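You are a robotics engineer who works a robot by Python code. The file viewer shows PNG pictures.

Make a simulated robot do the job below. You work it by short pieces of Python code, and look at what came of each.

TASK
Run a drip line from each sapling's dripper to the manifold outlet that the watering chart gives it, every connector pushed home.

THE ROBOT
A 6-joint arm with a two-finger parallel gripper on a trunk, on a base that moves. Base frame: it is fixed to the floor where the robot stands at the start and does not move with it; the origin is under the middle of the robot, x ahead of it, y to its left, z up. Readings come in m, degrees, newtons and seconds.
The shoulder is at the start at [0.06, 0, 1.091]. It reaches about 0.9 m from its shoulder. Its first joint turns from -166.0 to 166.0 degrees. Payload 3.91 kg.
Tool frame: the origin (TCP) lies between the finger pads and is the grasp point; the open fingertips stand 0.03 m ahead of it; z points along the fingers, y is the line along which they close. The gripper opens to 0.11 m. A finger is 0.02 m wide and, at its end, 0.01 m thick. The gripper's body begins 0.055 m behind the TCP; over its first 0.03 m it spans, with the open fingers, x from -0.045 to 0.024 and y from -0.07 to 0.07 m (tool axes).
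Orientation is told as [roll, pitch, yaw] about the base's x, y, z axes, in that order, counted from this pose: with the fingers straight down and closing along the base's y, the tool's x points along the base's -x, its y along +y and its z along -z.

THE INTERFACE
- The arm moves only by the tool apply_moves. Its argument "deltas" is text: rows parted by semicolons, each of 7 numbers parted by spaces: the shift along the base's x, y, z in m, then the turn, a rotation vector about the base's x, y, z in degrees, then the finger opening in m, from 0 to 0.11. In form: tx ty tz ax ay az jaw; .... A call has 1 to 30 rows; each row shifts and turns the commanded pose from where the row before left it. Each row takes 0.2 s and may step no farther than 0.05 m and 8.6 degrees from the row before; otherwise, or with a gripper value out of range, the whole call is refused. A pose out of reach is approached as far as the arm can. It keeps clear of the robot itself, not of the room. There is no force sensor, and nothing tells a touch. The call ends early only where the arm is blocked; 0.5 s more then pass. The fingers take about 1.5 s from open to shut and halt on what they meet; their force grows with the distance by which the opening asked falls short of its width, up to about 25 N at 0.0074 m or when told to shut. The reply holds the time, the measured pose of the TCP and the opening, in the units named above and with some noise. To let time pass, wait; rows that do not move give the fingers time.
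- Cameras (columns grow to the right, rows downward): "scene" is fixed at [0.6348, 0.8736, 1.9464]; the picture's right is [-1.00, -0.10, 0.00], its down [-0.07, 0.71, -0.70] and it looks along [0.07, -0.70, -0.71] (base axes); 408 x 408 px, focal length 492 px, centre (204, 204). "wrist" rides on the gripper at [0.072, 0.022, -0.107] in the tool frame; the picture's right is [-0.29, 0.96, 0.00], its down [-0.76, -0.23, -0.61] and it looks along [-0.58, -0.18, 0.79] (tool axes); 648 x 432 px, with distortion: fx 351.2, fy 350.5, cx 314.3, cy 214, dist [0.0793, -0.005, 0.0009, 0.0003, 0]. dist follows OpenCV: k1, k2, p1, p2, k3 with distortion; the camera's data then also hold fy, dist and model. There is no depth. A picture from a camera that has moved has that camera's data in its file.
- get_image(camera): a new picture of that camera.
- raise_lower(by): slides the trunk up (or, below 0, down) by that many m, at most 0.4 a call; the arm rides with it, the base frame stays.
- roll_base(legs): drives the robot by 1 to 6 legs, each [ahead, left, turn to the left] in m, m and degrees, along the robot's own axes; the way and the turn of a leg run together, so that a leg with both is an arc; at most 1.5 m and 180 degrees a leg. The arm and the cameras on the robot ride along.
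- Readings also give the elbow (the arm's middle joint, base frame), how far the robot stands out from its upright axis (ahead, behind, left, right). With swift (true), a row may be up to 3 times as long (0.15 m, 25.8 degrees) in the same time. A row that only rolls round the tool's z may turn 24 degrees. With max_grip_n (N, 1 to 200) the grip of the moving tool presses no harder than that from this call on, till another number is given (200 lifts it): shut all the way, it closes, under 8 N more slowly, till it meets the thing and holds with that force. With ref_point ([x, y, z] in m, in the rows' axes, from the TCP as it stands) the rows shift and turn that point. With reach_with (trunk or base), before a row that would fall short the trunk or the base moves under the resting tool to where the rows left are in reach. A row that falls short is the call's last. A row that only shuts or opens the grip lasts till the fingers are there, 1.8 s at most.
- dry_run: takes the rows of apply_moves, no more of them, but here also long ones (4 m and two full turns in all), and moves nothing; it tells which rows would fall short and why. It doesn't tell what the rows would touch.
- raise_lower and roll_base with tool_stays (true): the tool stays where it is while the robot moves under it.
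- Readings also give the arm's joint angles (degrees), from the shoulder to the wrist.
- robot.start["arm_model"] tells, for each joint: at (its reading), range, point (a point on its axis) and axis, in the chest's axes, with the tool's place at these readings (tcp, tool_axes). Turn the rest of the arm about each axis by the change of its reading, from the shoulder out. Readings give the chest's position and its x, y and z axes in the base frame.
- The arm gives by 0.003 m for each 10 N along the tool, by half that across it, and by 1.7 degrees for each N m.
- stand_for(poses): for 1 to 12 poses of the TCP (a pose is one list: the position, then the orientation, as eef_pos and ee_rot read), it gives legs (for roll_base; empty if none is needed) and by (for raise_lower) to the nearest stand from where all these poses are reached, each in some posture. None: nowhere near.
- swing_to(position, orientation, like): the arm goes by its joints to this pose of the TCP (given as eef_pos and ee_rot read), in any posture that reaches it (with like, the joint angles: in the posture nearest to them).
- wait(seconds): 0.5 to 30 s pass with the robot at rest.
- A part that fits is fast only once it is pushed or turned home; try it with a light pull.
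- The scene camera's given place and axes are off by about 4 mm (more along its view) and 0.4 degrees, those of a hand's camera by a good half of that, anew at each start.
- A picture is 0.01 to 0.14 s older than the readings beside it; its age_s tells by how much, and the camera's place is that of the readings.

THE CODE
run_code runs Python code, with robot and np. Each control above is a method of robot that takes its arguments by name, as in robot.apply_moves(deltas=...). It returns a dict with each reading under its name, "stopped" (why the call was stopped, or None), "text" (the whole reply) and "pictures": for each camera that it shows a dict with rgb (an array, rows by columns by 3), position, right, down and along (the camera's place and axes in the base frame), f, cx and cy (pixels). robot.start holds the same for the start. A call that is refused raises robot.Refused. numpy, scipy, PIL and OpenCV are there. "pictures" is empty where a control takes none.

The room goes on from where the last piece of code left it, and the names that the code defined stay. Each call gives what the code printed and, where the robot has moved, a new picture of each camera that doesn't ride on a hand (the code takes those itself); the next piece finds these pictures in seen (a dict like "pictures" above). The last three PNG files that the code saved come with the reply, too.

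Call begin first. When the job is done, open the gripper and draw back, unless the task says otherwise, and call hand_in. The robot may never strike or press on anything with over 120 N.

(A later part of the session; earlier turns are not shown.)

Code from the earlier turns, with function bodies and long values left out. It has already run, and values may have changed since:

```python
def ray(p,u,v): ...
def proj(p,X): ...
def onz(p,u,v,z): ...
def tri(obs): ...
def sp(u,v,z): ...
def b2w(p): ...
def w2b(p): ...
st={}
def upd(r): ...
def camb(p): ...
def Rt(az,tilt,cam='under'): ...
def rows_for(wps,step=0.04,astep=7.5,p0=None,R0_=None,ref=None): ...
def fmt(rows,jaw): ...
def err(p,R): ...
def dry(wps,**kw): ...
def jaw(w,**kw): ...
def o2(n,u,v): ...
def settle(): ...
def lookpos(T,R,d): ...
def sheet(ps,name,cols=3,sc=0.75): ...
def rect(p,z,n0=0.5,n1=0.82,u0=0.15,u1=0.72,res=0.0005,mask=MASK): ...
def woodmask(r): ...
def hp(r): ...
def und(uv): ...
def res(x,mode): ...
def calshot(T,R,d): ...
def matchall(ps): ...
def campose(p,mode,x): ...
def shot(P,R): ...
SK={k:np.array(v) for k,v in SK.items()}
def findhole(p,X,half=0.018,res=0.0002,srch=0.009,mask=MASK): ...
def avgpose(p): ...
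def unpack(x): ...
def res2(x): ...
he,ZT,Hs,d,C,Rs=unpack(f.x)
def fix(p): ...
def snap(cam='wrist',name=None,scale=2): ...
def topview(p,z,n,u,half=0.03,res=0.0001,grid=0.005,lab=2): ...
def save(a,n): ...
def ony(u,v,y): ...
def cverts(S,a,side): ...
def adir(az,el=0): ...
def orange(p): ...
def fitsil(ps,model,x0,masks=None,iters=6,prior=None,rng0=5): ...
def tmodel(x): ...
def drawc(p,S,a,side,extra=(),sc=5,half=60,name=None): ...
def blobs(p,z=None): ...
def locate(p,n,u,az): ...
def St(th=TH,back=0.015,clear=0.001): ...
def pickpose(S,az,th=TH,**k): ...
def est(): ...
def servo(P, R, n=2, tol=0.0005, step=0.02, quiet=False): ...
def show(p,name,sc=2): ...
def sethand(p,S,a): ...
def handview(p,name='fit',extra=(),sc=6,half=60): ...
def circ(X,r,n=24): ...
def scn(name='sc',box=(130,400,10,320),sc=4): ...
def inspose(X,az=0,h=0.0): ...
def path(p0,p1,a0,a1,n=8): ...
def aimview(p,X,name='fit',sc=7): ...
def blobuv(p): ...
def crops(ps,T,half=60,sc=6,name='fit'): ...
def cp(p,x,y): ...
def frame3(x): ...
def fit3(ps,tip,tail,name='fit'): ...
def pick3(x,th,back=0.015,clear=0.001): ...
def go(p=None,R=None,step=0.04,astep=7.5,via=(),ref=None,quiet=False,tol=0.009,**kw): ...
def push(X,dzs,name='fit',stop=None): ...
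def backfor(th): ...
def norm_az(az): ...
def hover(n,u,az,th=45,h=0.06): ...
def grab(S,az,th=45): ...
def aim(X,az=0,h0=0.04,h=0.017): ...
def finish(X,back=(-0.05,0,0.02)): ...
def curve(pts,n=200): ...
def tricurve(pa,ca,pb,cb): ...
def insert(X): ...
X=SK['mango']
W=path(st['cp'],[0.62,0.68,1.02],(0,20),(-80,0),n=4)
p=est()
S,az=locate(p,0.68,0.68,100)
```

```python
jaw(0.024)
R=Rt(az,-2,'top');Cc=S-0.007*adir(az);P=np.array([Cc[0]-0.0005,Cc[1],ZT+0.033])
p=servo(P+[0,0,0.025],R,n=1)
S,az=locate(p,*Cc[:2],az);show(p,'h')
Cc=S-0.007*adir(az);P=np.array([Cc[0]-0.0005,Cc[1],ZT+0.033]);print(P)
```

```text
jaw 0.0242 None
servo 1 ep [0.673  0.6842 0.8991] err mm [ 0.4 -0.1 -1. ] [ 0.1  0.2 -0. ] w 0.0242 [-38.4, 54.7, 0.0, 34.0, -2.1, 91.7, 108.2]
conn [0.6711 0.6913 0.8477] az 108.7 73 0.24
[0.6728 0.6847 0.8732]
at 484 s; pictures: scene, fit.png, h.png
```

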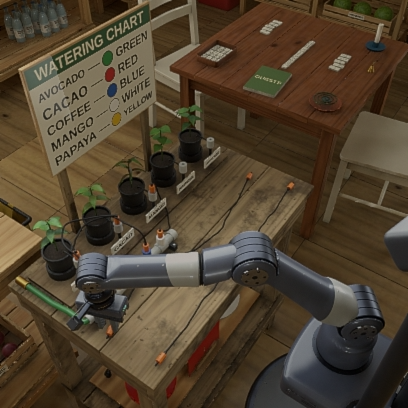

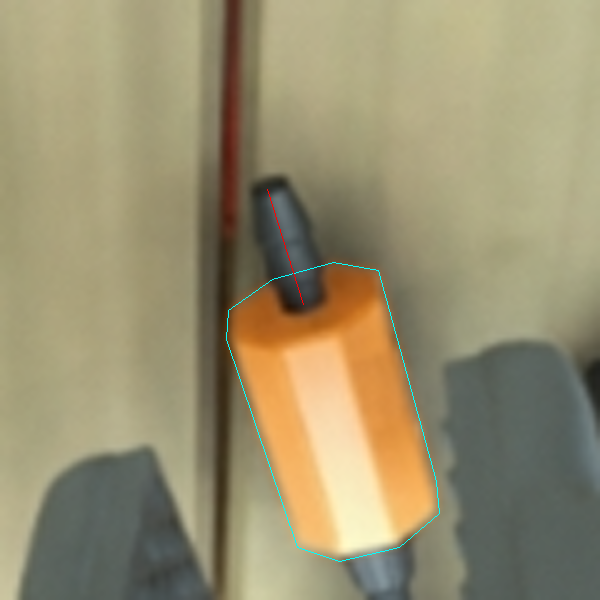

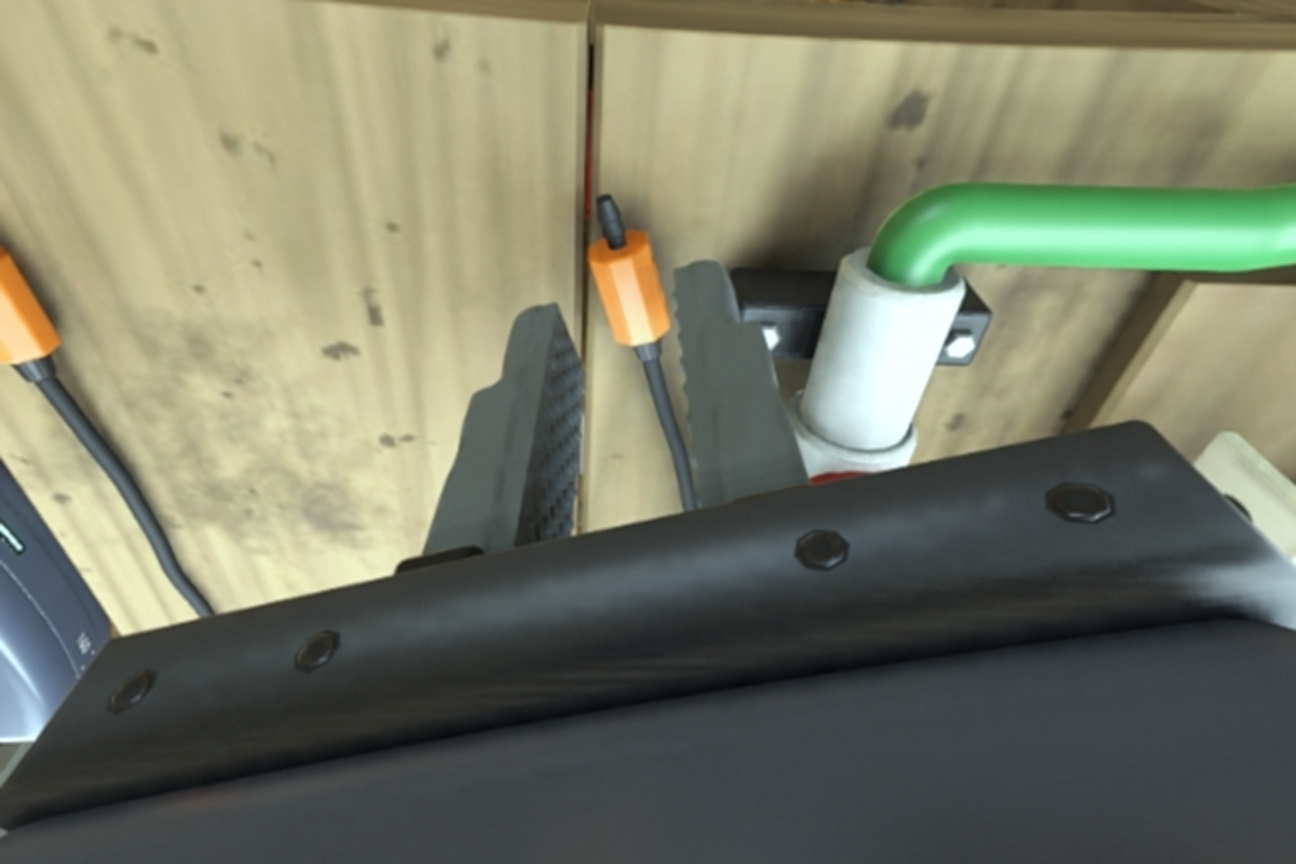

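```python
bc=onz(p,730/2,272/2,ZT);fo=P+R@np.array([-0.01,0.022,0.03]);print('bracket',bc,'finger outer rear',fo,P+R@np.array([0.01,0.022,0.03]))
if bc[0]-fo[0]>0.003:
    p=servo(P,R,n=0,step=0.008)
    jaw(0.0,max_grip_n=15)
    p=servo(P+[-0.015,0,0.008],R,n=0,step=0.008)
    P2=np.array([0.590,0.670,P[2]]);R2=Rt(95,-2,'top')
    p=servo(P2+[0,0,0.008],R2,n=0,step=0.012)
    p=servo(P2+[0,0,0.0005],R2,n=0,step=0.005)
    jaw(0.032,max_grip_n=200)
    go(st['cp']+[0,0,0.08],step=0.02);p=est();show(p,'h');scn()
```

```text
bracket [0.7006 0.6819 0.8402] finger outer rear [0.6973 0.6818 0.8435] [0.6905 0.7006 0.8428]
servo 0 ep [0.674  0.6846 0.8725] err mm [-1.2  0.1  0.6] [ 0.1  0.3 -0. ] w 0.0242 [-38.5, 55.4, 0.0, 37.1, -2.1, 87.9, 108.4]
jaw 0.0144 None
servo 0 ep [0.6575 0.6843 0.8813] err mm [ 0.3  0.4 -0.2] [ 0.1 -0.  -0.1] w 0.0144 [-39.4, 52.7, 0.0, 40.7, -1.9, 87.3, 109.3]
servo 0 ep [0.59   0.6697 0.8806] err mm [0.  0.3 0.5] [-0.2 -0.2  0. ] w 0.0144 [-42.4, 42.2, 0.0, 59.1, -1.3, 79.8, 127.4]
servo 0 ep [0.5906 0.6707 0.8736] err mm [-0.6 -0.7  0.1] [-0.2 -0.2  0.1] w 0.0144 [-42.4, 42.5, 0.0, 59.8, -1.3, 78.9, 127.4]
jaw 0.0325 None
at [0.5905 0.6716 0.9552] cmd-meas [ 1.4  1.  -6.3] [0.2 0.1 1. ] w 0.0325 q [-42.6, 40.0, 0.0, 50.0, -1.6, 91.3, 127.4]
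at 494 s; pictures: scene, h.png, sc.png
```

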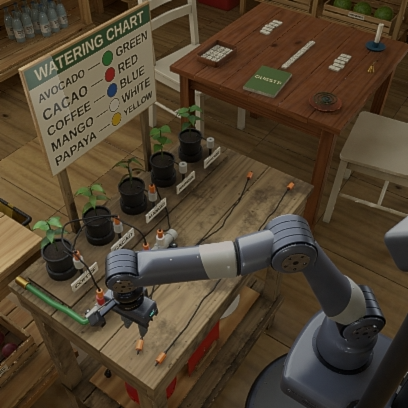

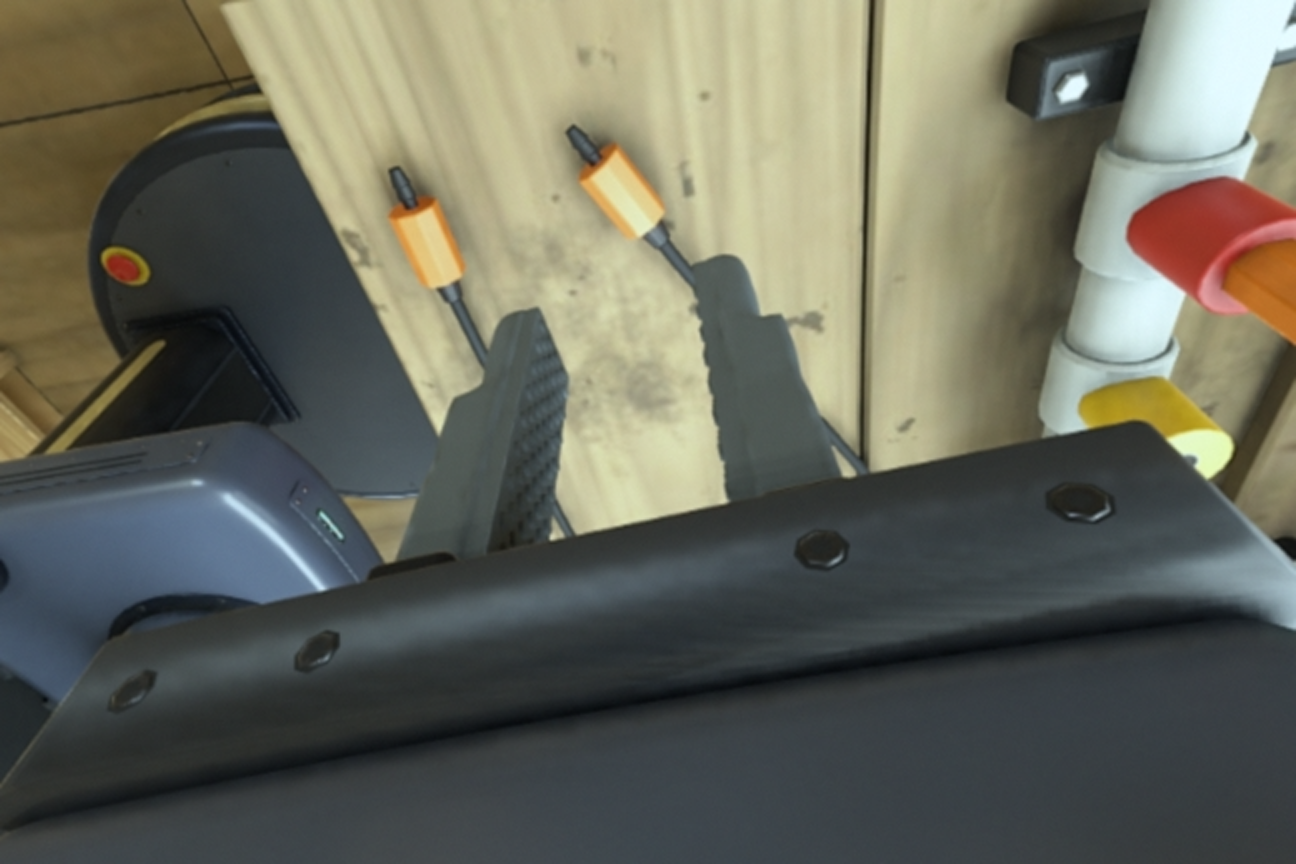

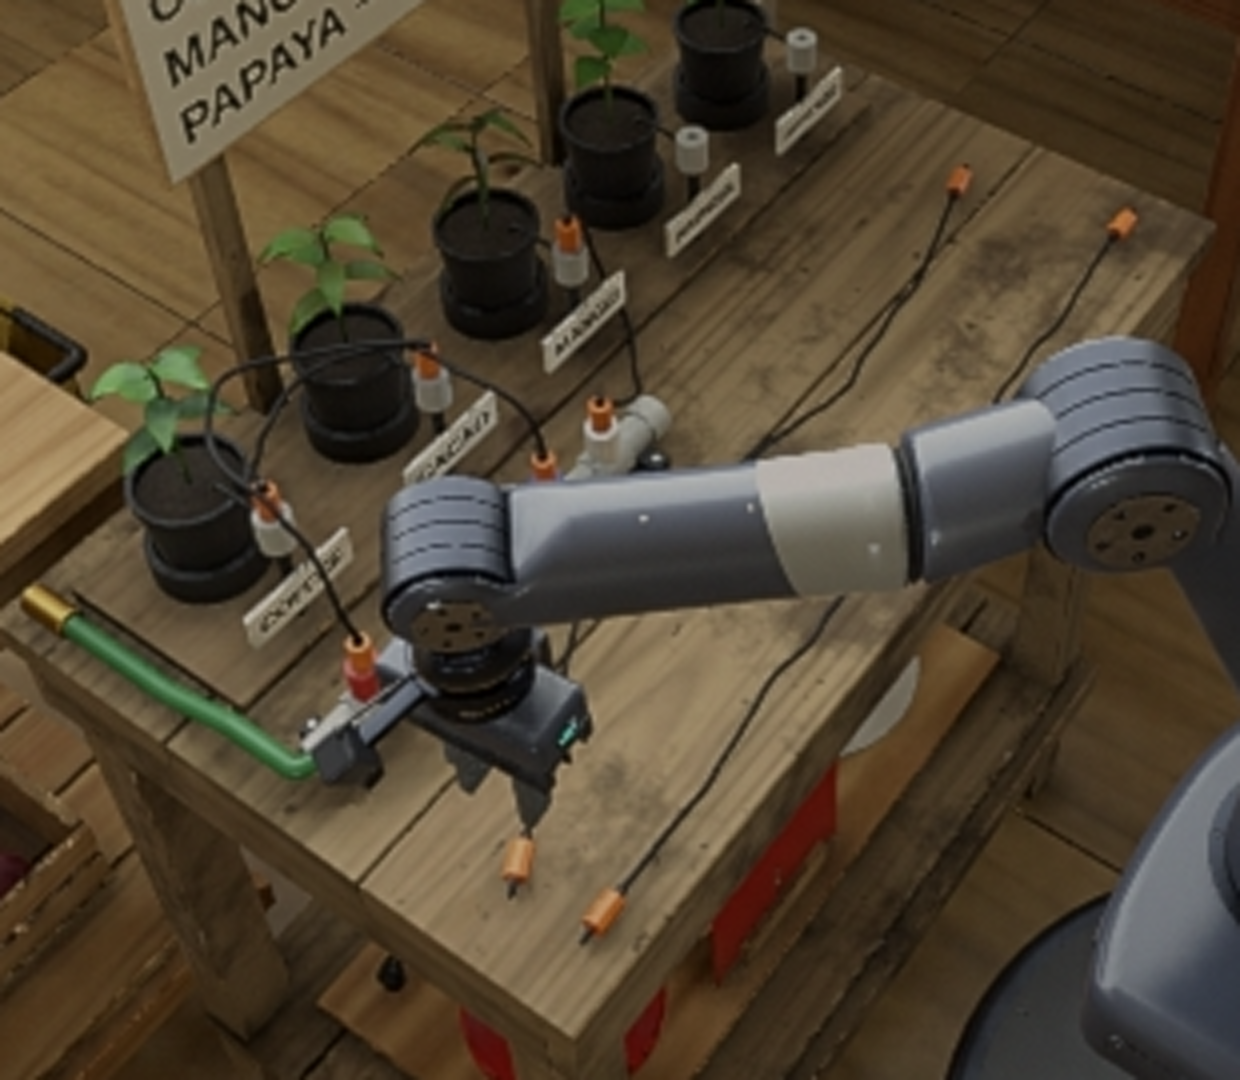

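```python
go([0.58,0.60,1.03],Rt(-80,0))
W=path(st['cp'],[0.62,0.10,1.03],(-80,0),(100,-25),n=8);print(dry(W));go(*W[-1],via=W[:-1])
cS,cA=hover(0.686,-0.017,-72);scn(box=(130,300,150,320),sc=6);
```

```text
at [0.5786 0.5977 1.0359] cmd-meas [ 1.4  2.3 -5.9] [0.3 0.2 1.3] w 0.0325 q [-36.6, 28.9, 0.0, 53.4, -0.3, 97.6, 117.6]
every row is in reach
at [0.6165 0.099  1.0353] cmd-meas [ 3.5  1.  -5.3] [-0.3  0.2  1.3] w 0.0325 q [16.5, 20.4, 0.0, 68.4, -22.4, 80.5, -113.8]
servo 0 ep [0.6769 0.0007 0.9293] err mm [ 3.5 -0.3  0.2] [-0.3 -0.3  0.3] w 0.0325 [20.6, 32.8, 0.0, 76.3, -46.1, 49.8, -104.4]
conn [ 0.6886 -0.0289  0.8477] az -75.2 63 0.44
servo 1 ep [0.6802 0.0005 0.8878] err mm [ 0.6 -0.2  1.7] [0.2 0.5 0.1] w 0.0325 [19.9, 36.8, 0.0, 78.1, -51.2, 48.1, -94.8]
conn [ 0.689  -0.0291  0.8477] az -75.4 77 0.26
at 507 s; pictures: scene, fit.png, h.png, sc.png
```

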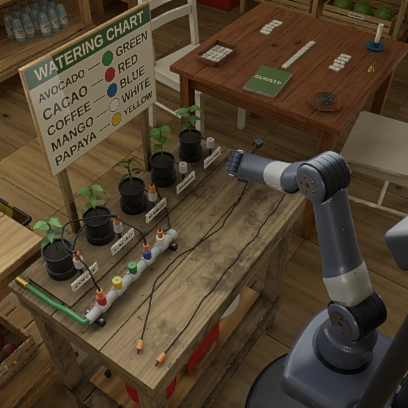

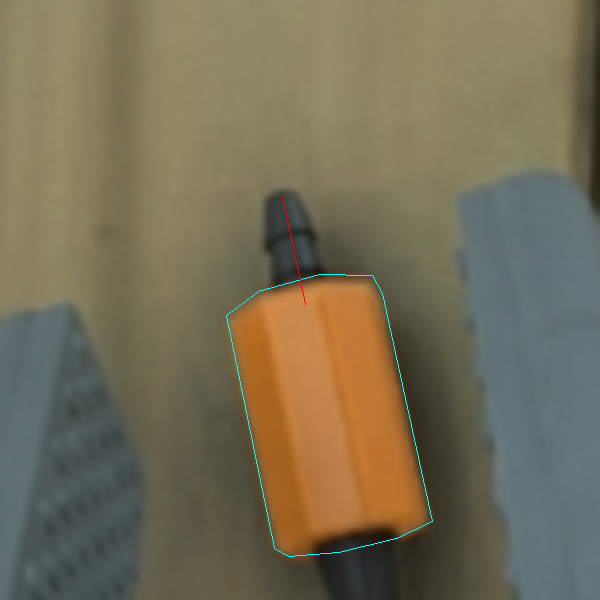

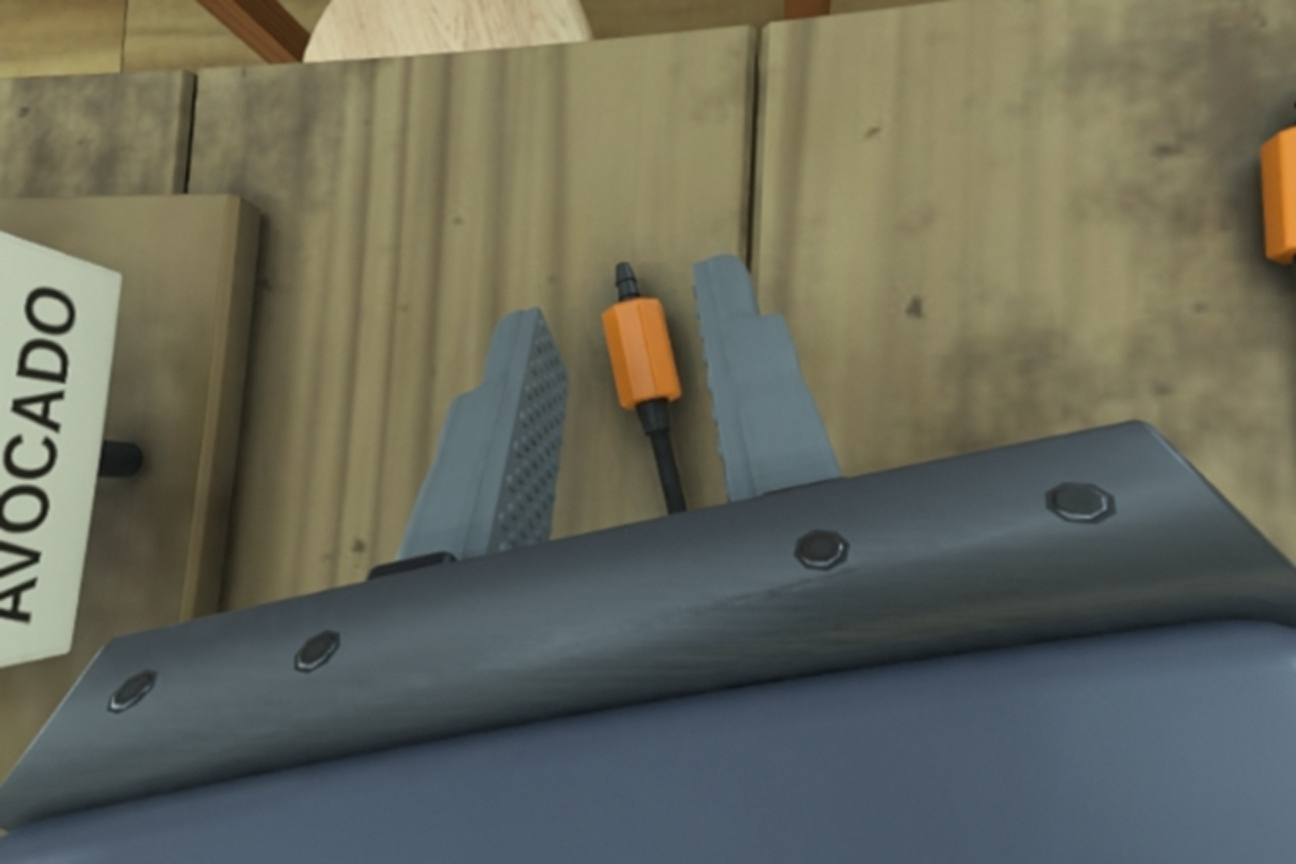

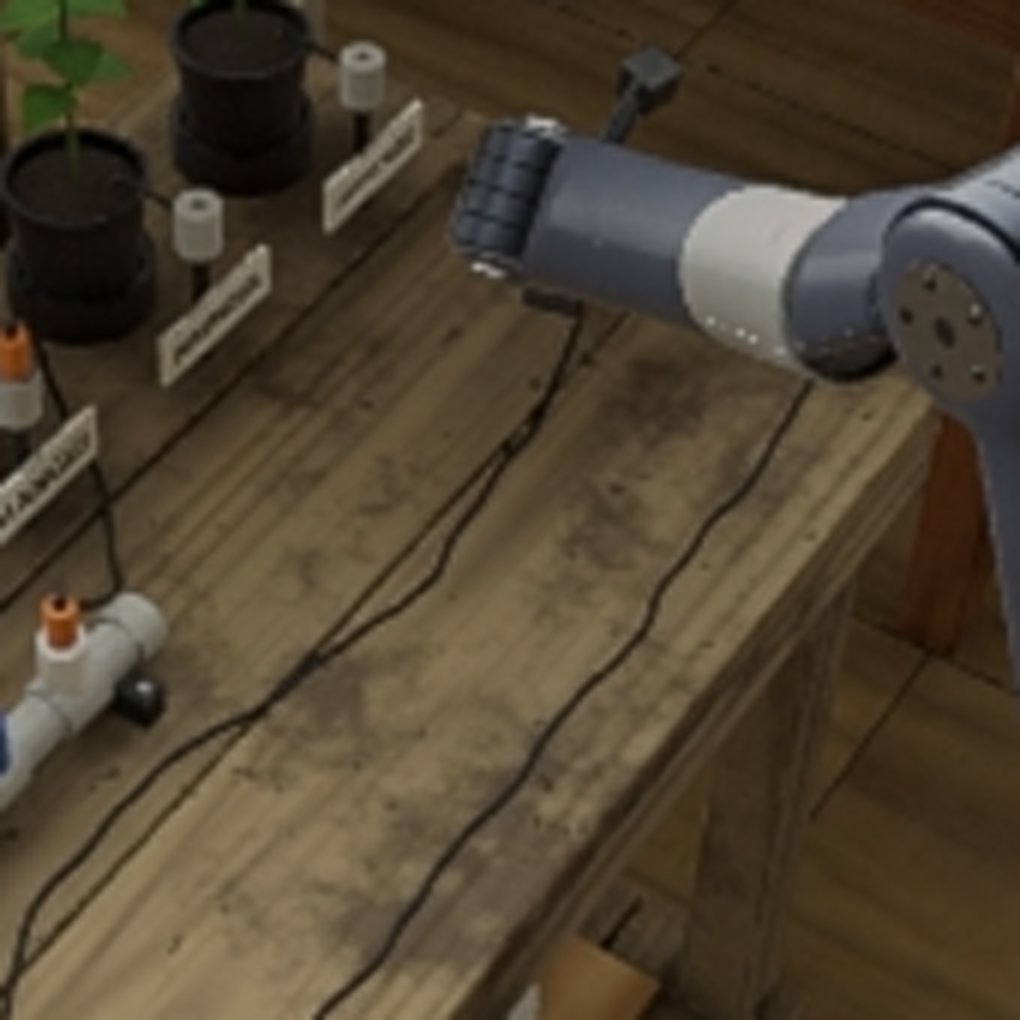

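```python
if grab(cS,cA,45):
    go([0.67,0.0,0.95],step=0.015)
    W=path(st['cp'],[0.71,0.0,1.02],(norm_az(cA),-45),(0,45),n=6)
    print(dry(W))
    go(*W[-1],via=W[:-1],step=0.02,astep=5)
    p=est();handview(p,'f2',sc=5,half=50)
    X=SK['avocado'];P,R=inspose(X,0,0.045);go(P+[-0.03,0,0],R,step=0.015);scn()
```

```text
servo 1 ep [ 0.6824 -0.0002  0.8703] err mm [-1.   0.5 -0.9] [-0.1  0.  -0. ] w 0.0325 [19.8, 38.5, 0.0, 78.5, -52.2, 47.1, -93.0]
conn [ 0.6895 -0.0303  0.8477] az -75.7 79 0.45
hand [0.0059 0.0007 0.0378] th 44.9
want [0.006  0.     0.0368]
jaw 0.0144 None
at [ 0.6661 -0.001   0.9535] cmd-meas [ 3.9  1.  -3.5] [-0.4  0.6  0.8] w 0.0144 q [20.7, 30.6, 0.0, 75.2, -45.1, 54.0, -104.7]
every row is in reach
at [ 0.7082 -0.0024  1.0225] cmd-meas [ 1.8  2.4 -2.5] [-0.7  0.2  1.1] w 0.0144 q [39.2, 29.8, 0.0, 64.5, 34.2, 53.0, -51.0]
at [0.7716 0.0117 1.0376] cmd-meas [ 1.7  1.8 -3.7] [-1.1  0.3  0.9] w 0.0144 q [33.7, 36.7, 0.0, 51.6, 29.0, 55.2, -41.5]
at 522 s; pictures: scene, fit.png, f2.png, sc.png
```

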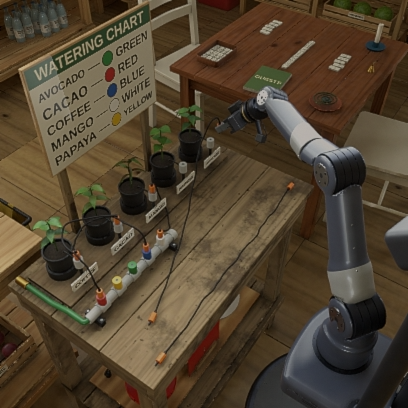

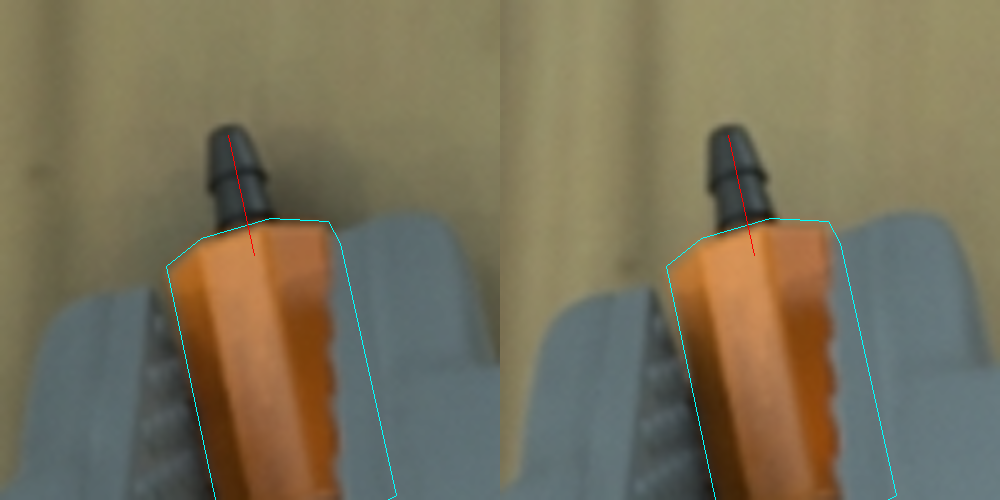

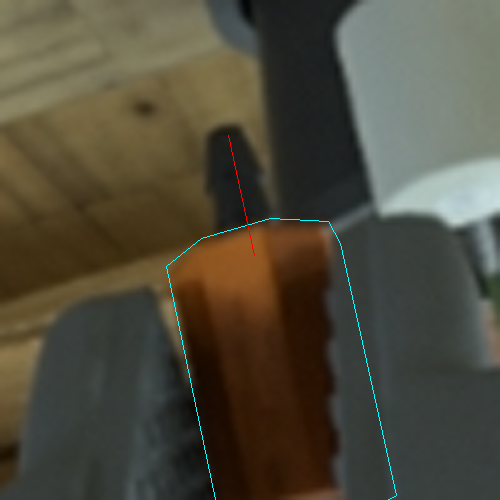

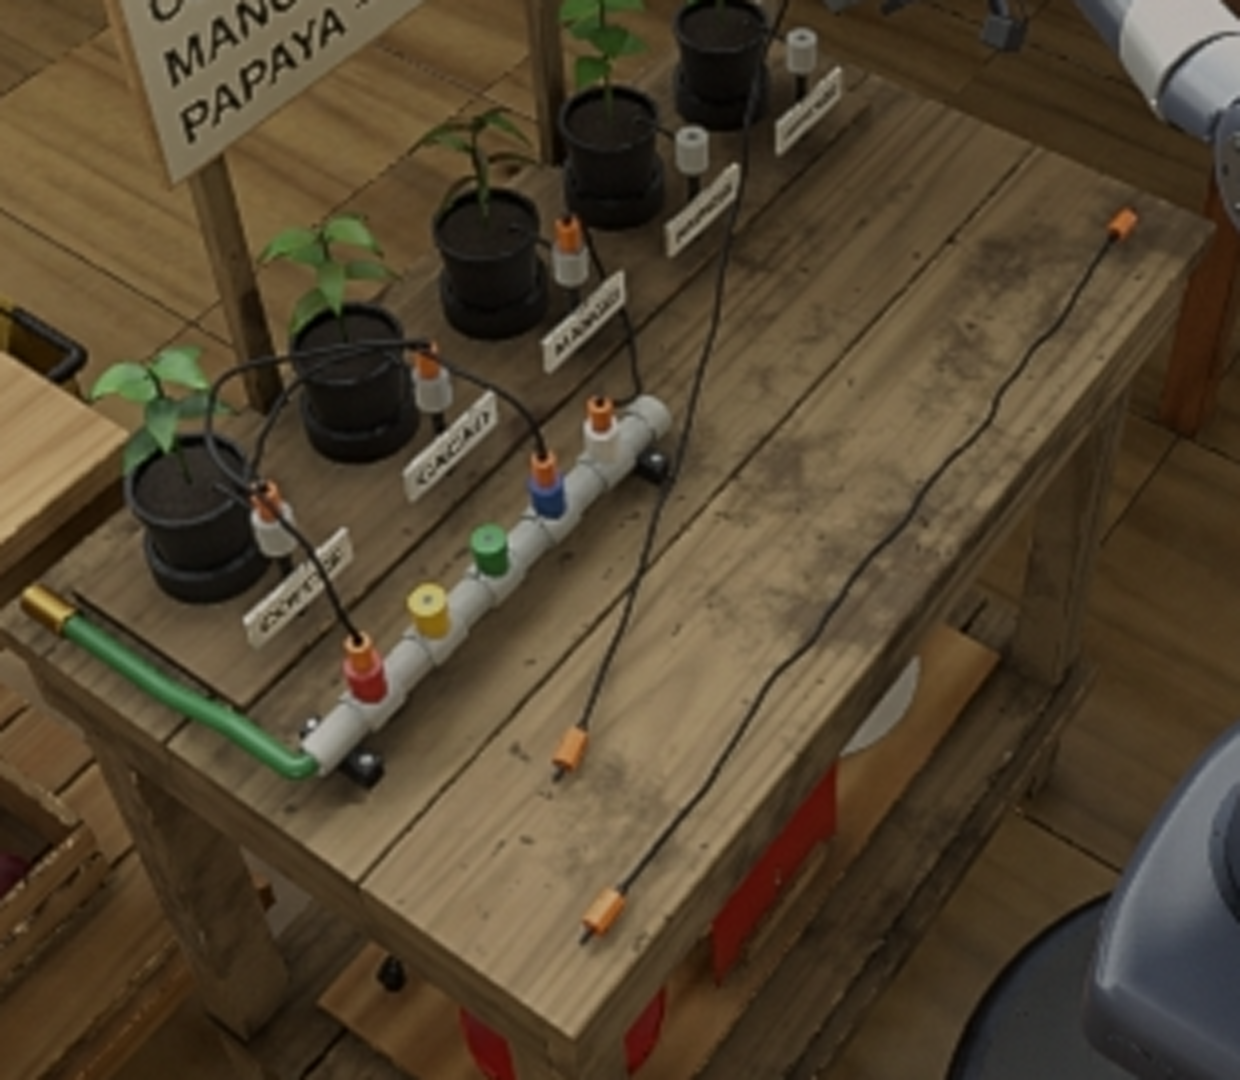

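```python
p=aim(X,0,h0=0.035)
```

```text
at [0.8015 0.0117 1.0282] cmd-meas [ 1.8  1.8 -4.3] [-1.1  0.3  0.9] w 0.0144 q [32.1, 41.2, 0.0, 45.9, 27.6, 55.5, -39.0]
servo 2 ep [0.8036 0.0122 1.0071] err mm [-0.3  1.3 -1.2] [ 0.1  0.2 -0. ] w 0.0144 [31.8, 41.8, 0.0, 48.7, 28.4, 52.4, -42.1]
shoulder [ 0.4 -1.3 18.3] [ 0.0042 -0.0012 -1.    ]
at 528 s; pictures: scene, fit.png, h.png, sc.png
```

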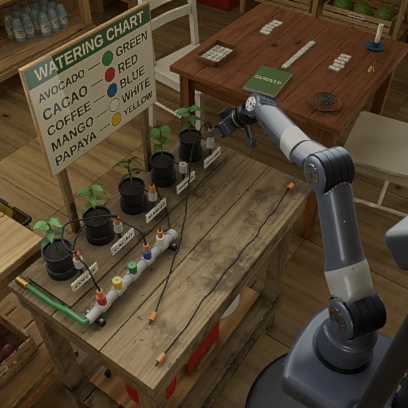

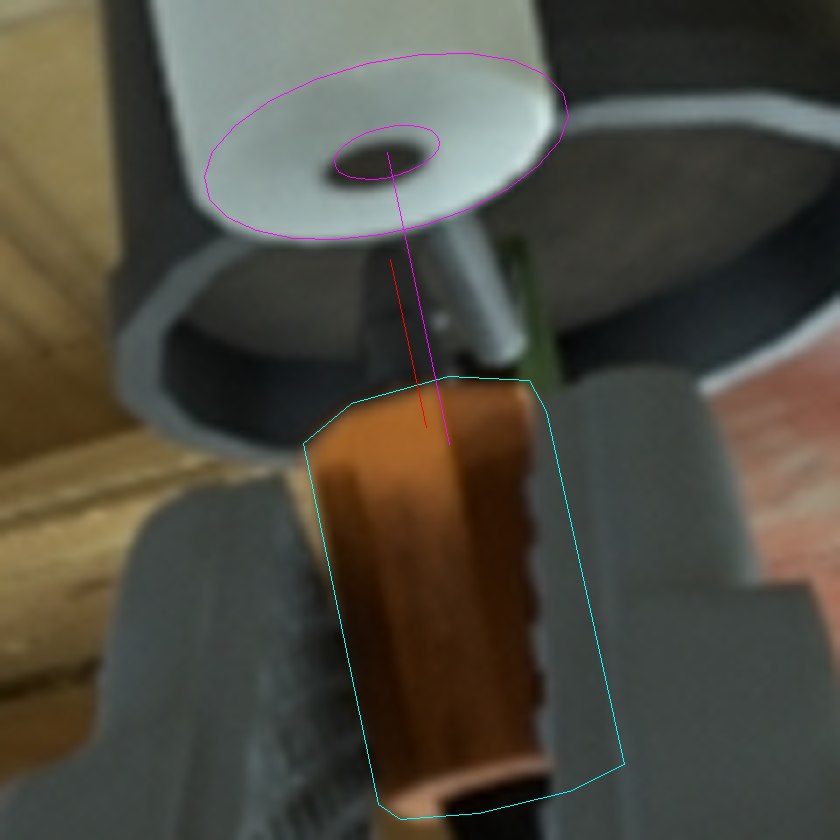

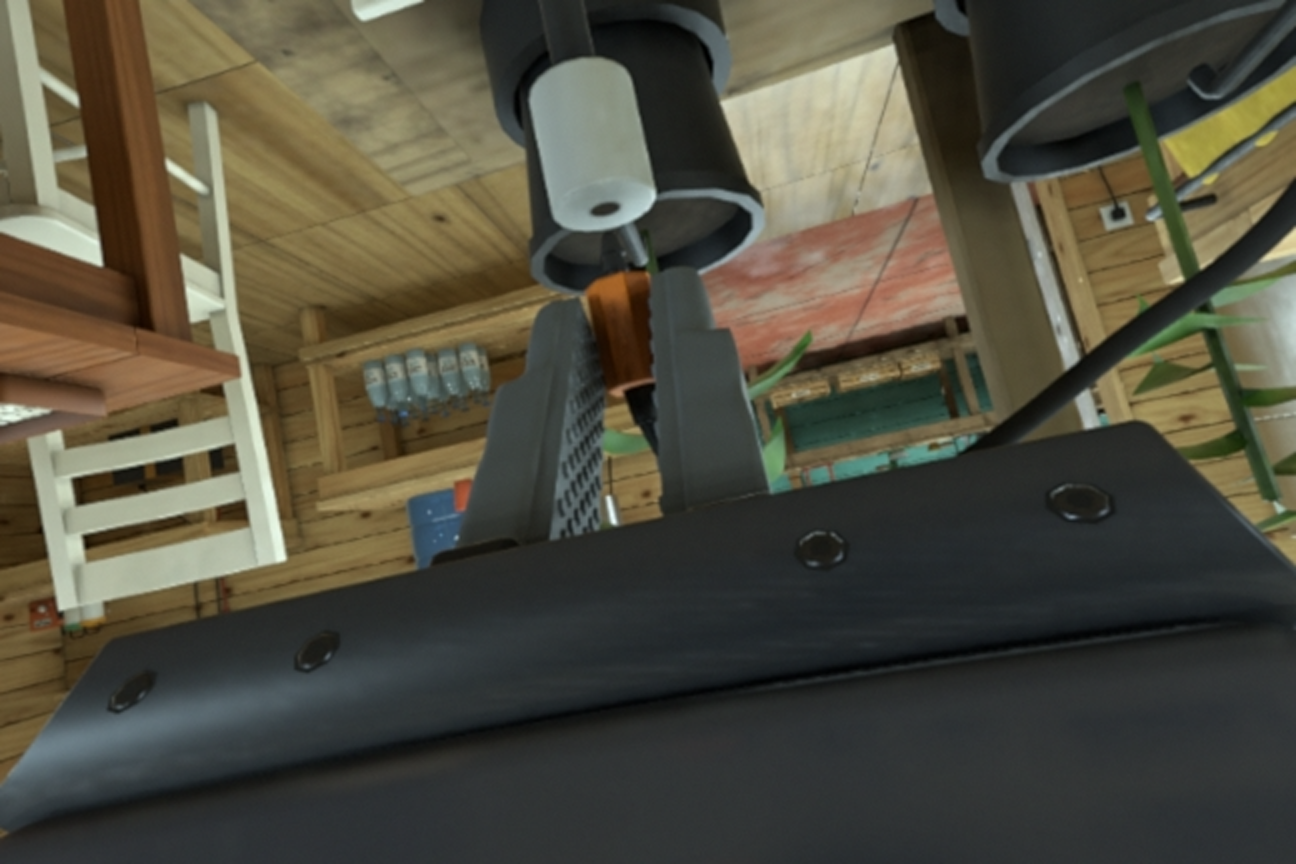

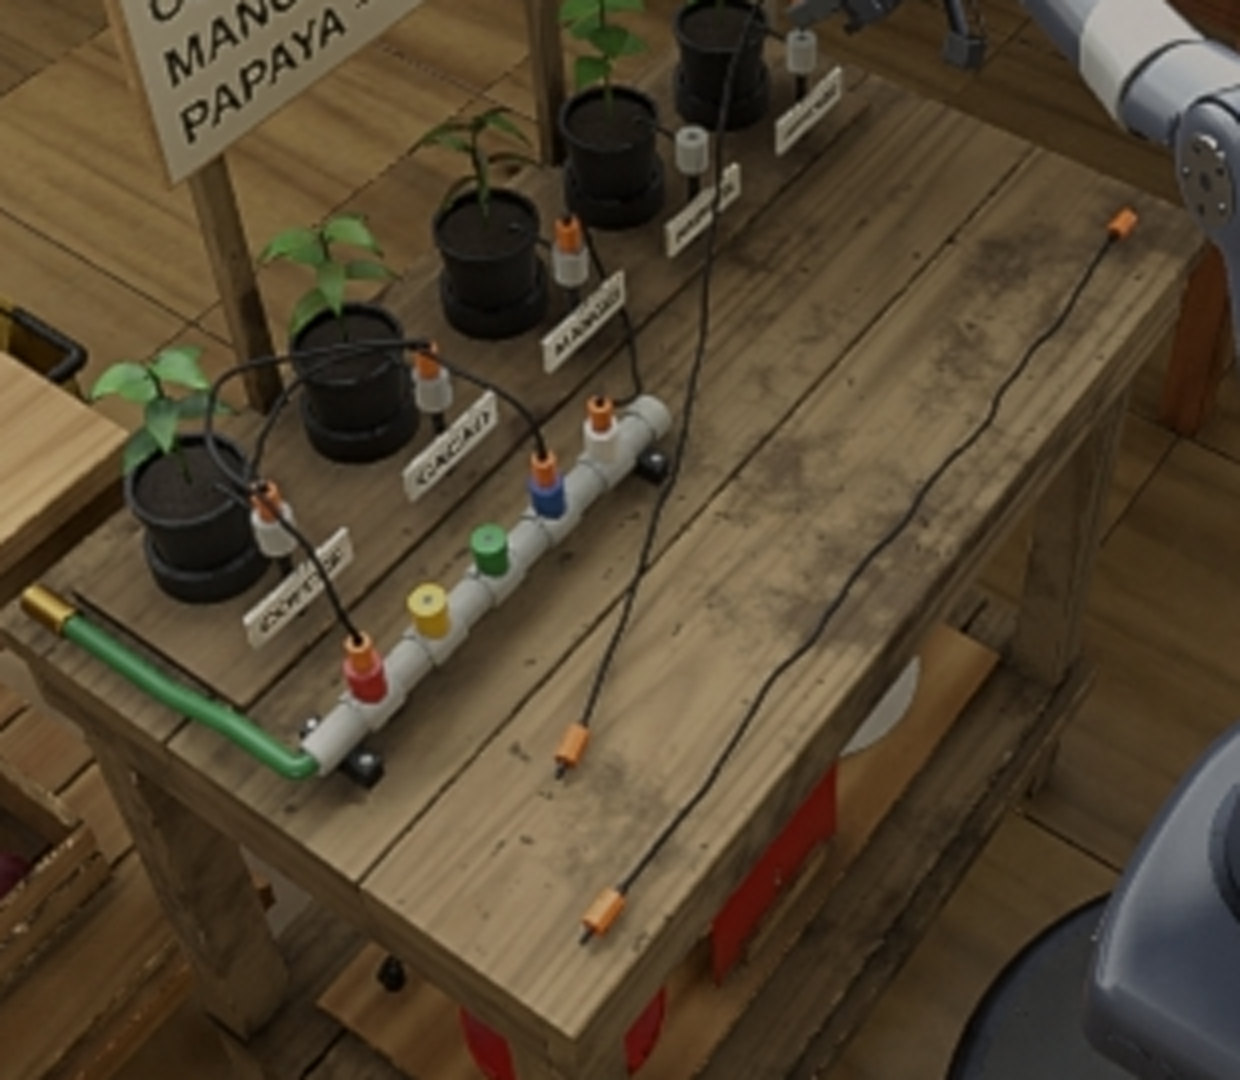

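```python
go(st['cp']+[0,0.0003,-0.001],quiet=True)
p=insert(X)
```

```text
cmd h 11.3 shoulder [ 0.  -0.6 10.3] axis [ 0.003 -0.003 -1.   ] w 0.0144
cmd h 8.4 shoulder [ 0.2 -0.5  8.7] axis [ 0.008  0.001 -1.   ] w 0.0144
cmd h 5.5 shoulder [0.6 0.2 5.9] axis [ 0.01   0.001 -1.   ] w 0.0144
cmd h 1.4 shoulder [ 0.2 -0.5  4.4] axis [ 0.009 -0.    -1.   ] w 0.0144
cmd h -1.5 shoulder [ 0.4 -0.2  4.4] axis [ 0.013 -0.001 -1.   ] w 0.0144
cmd h -3.5 shoulder [ 0.3 -0.5  0.1] axis [ 0.011 -0.    -1.   ] w 0.0144
cmd h -5.0 shoulder [-0.1 -0.9 -0.1] axis [ 0.012 -0.001 -1.   ] w 0.0144
cmd h -6.4 shoulder [-0.1 -0.8  0.1] axis [ 0.015 -0.001 -1.   ] w 0.0144
cmd h -7.9 shoulder [-0.5 -0.8 -0.2] axis [ 0.017 -0.003 -1.   ] w 0.0144
at 539 s; pictures: scene, f0.png, fit.png
```

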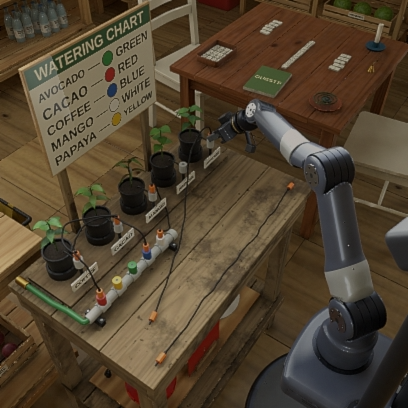

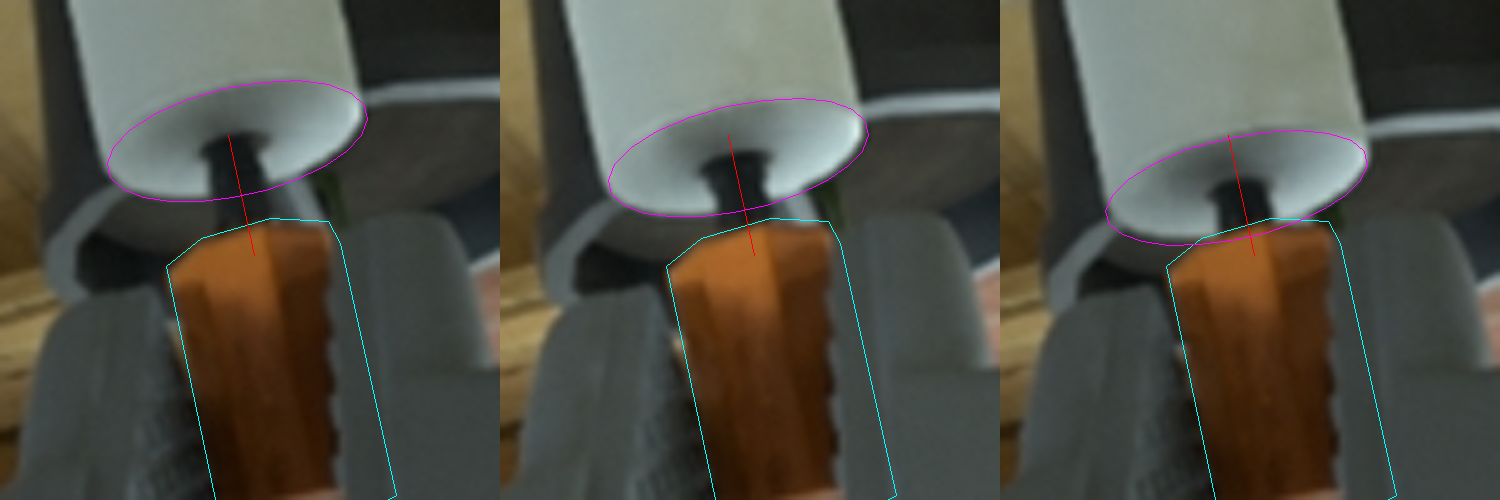

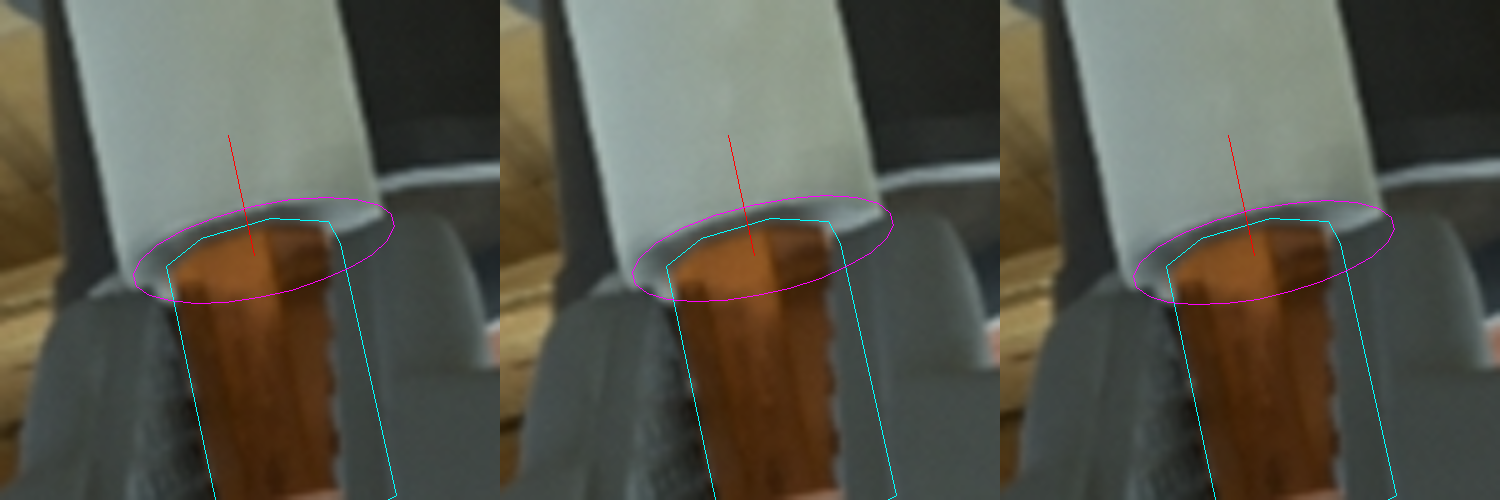

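```python
p=finish(X)
go([0.60,0.03,1.06],step=0.03)
W=path(st['cp'],[0.59,0.57,1.0],(0,45),(-75,-5),n=8);print(dry(W));go(*W[-1],via=W[:-1])
p=est();show(p,'v1');print(blobs(p));S,az=locate(p,0.61,0.59,107);scn();
```

```text
cmd h 0.9 shoulder [-0.1 -0.7 -0. ] axis [ 0.001  0.003 -1.   ] w 0.0144
cmd h -2.0 shoulder [ 0.1 -0.6 -0.3] axis [ 0.006  0.001 -1.   ] w 0.0144
jaw 0.0353 None
at [0.5969 0.0273 1.0641] cmd-meas [ 3.1  2.7 -4.1] [-1.   0.4  0.9] w 0.0353 q [46.3, 12.9, 0.0, 79.6, 37.2, 58.4, -57.8]
every row is in reach
at [0.5888 0.5672 1.0036] cmd-meas [ 1.2  2.8 -3.6] [0.3 0.2 1.1] w 0.0353 q [-30.9, 26.7, 0.0, 62.1, 4.5, 89.7, 106.8]
[(array([0.6103, 0.5901, 0.8497]), np.int32(395))]
conn [0.6092 0.5991 0.8477] az 104.6 56 0.79
at 551 s; pictures: scene, v1.png, fit.png, sc.png
```

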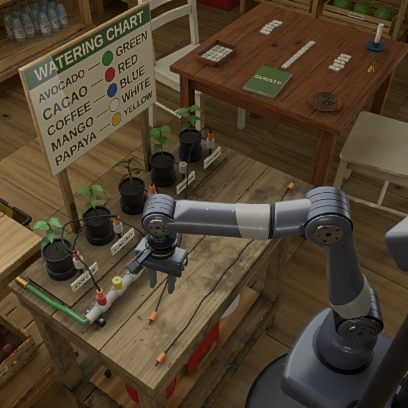

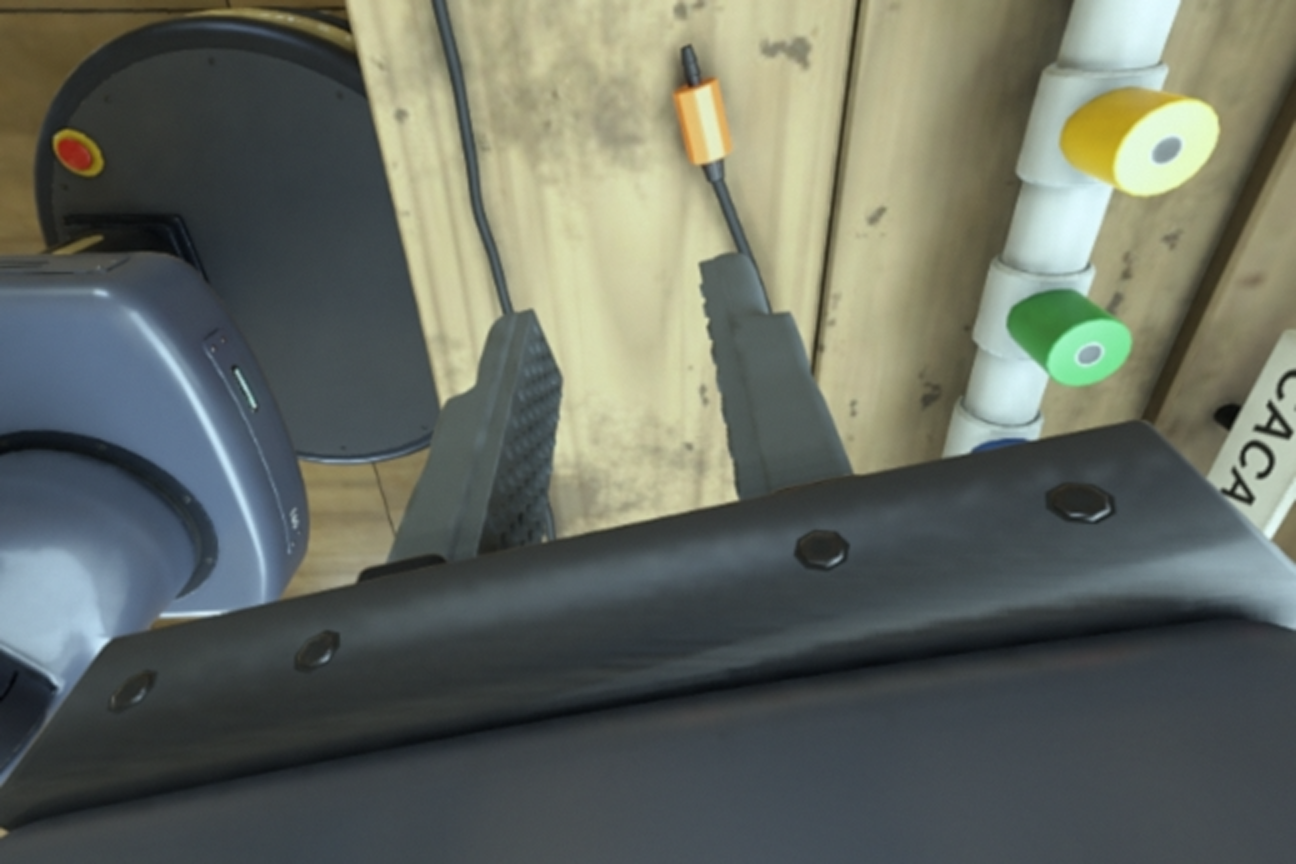

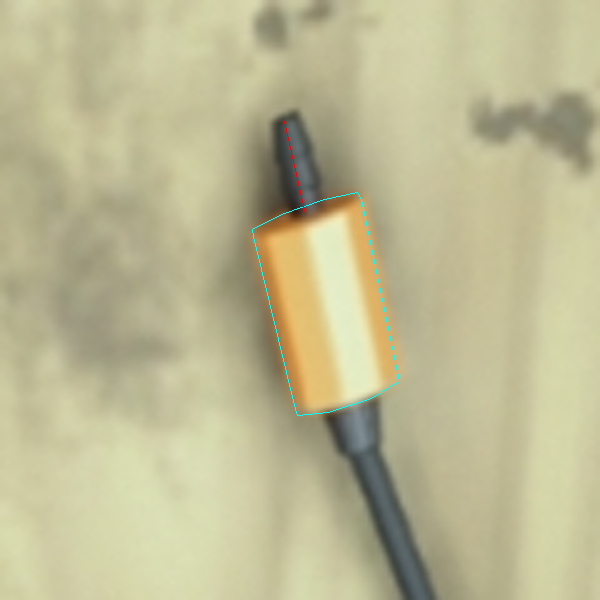

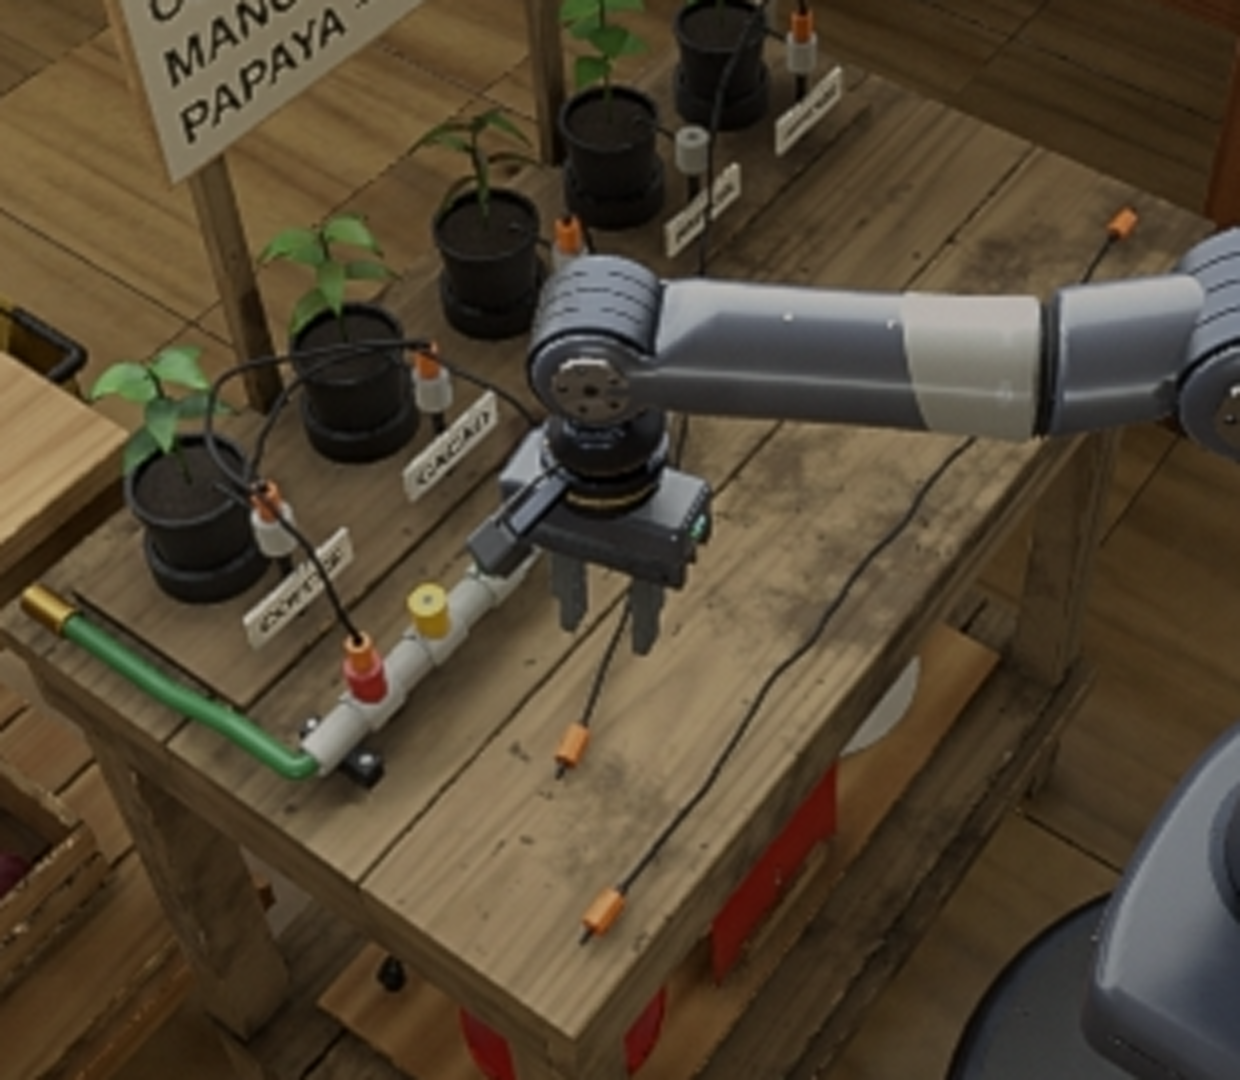

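```python
cS,cA=hover(0.612,0.588,104.6,th=40);scn();
```

```text
servo 0 ep [0.6165 0.5721 0.9291] err mm [-0.2 -0.5  1.4] [ 0.2 -0.3  0.2] w 0.0353 [-16.6, 32.8, 0.0, 74.3, 41.3, 76.1, 80.4]
conn [0.6103 0.5996 0.8477] az 104.0 62 0.49
servo 1 ep [0.6172 0.5723 0.8911] err mm [ 0.1 -0.7 -0.5] [ 0. -0. -0.] w 0.0353 [-16.4, 35.2, 0.0, 77.7, 42.6, 71.4, 76.4]
conn [0.6099 0.6006 0.8477] az 104.3 74 0.24
at 556 s; pictures: scene, fit.png, h.png, sc.png
```

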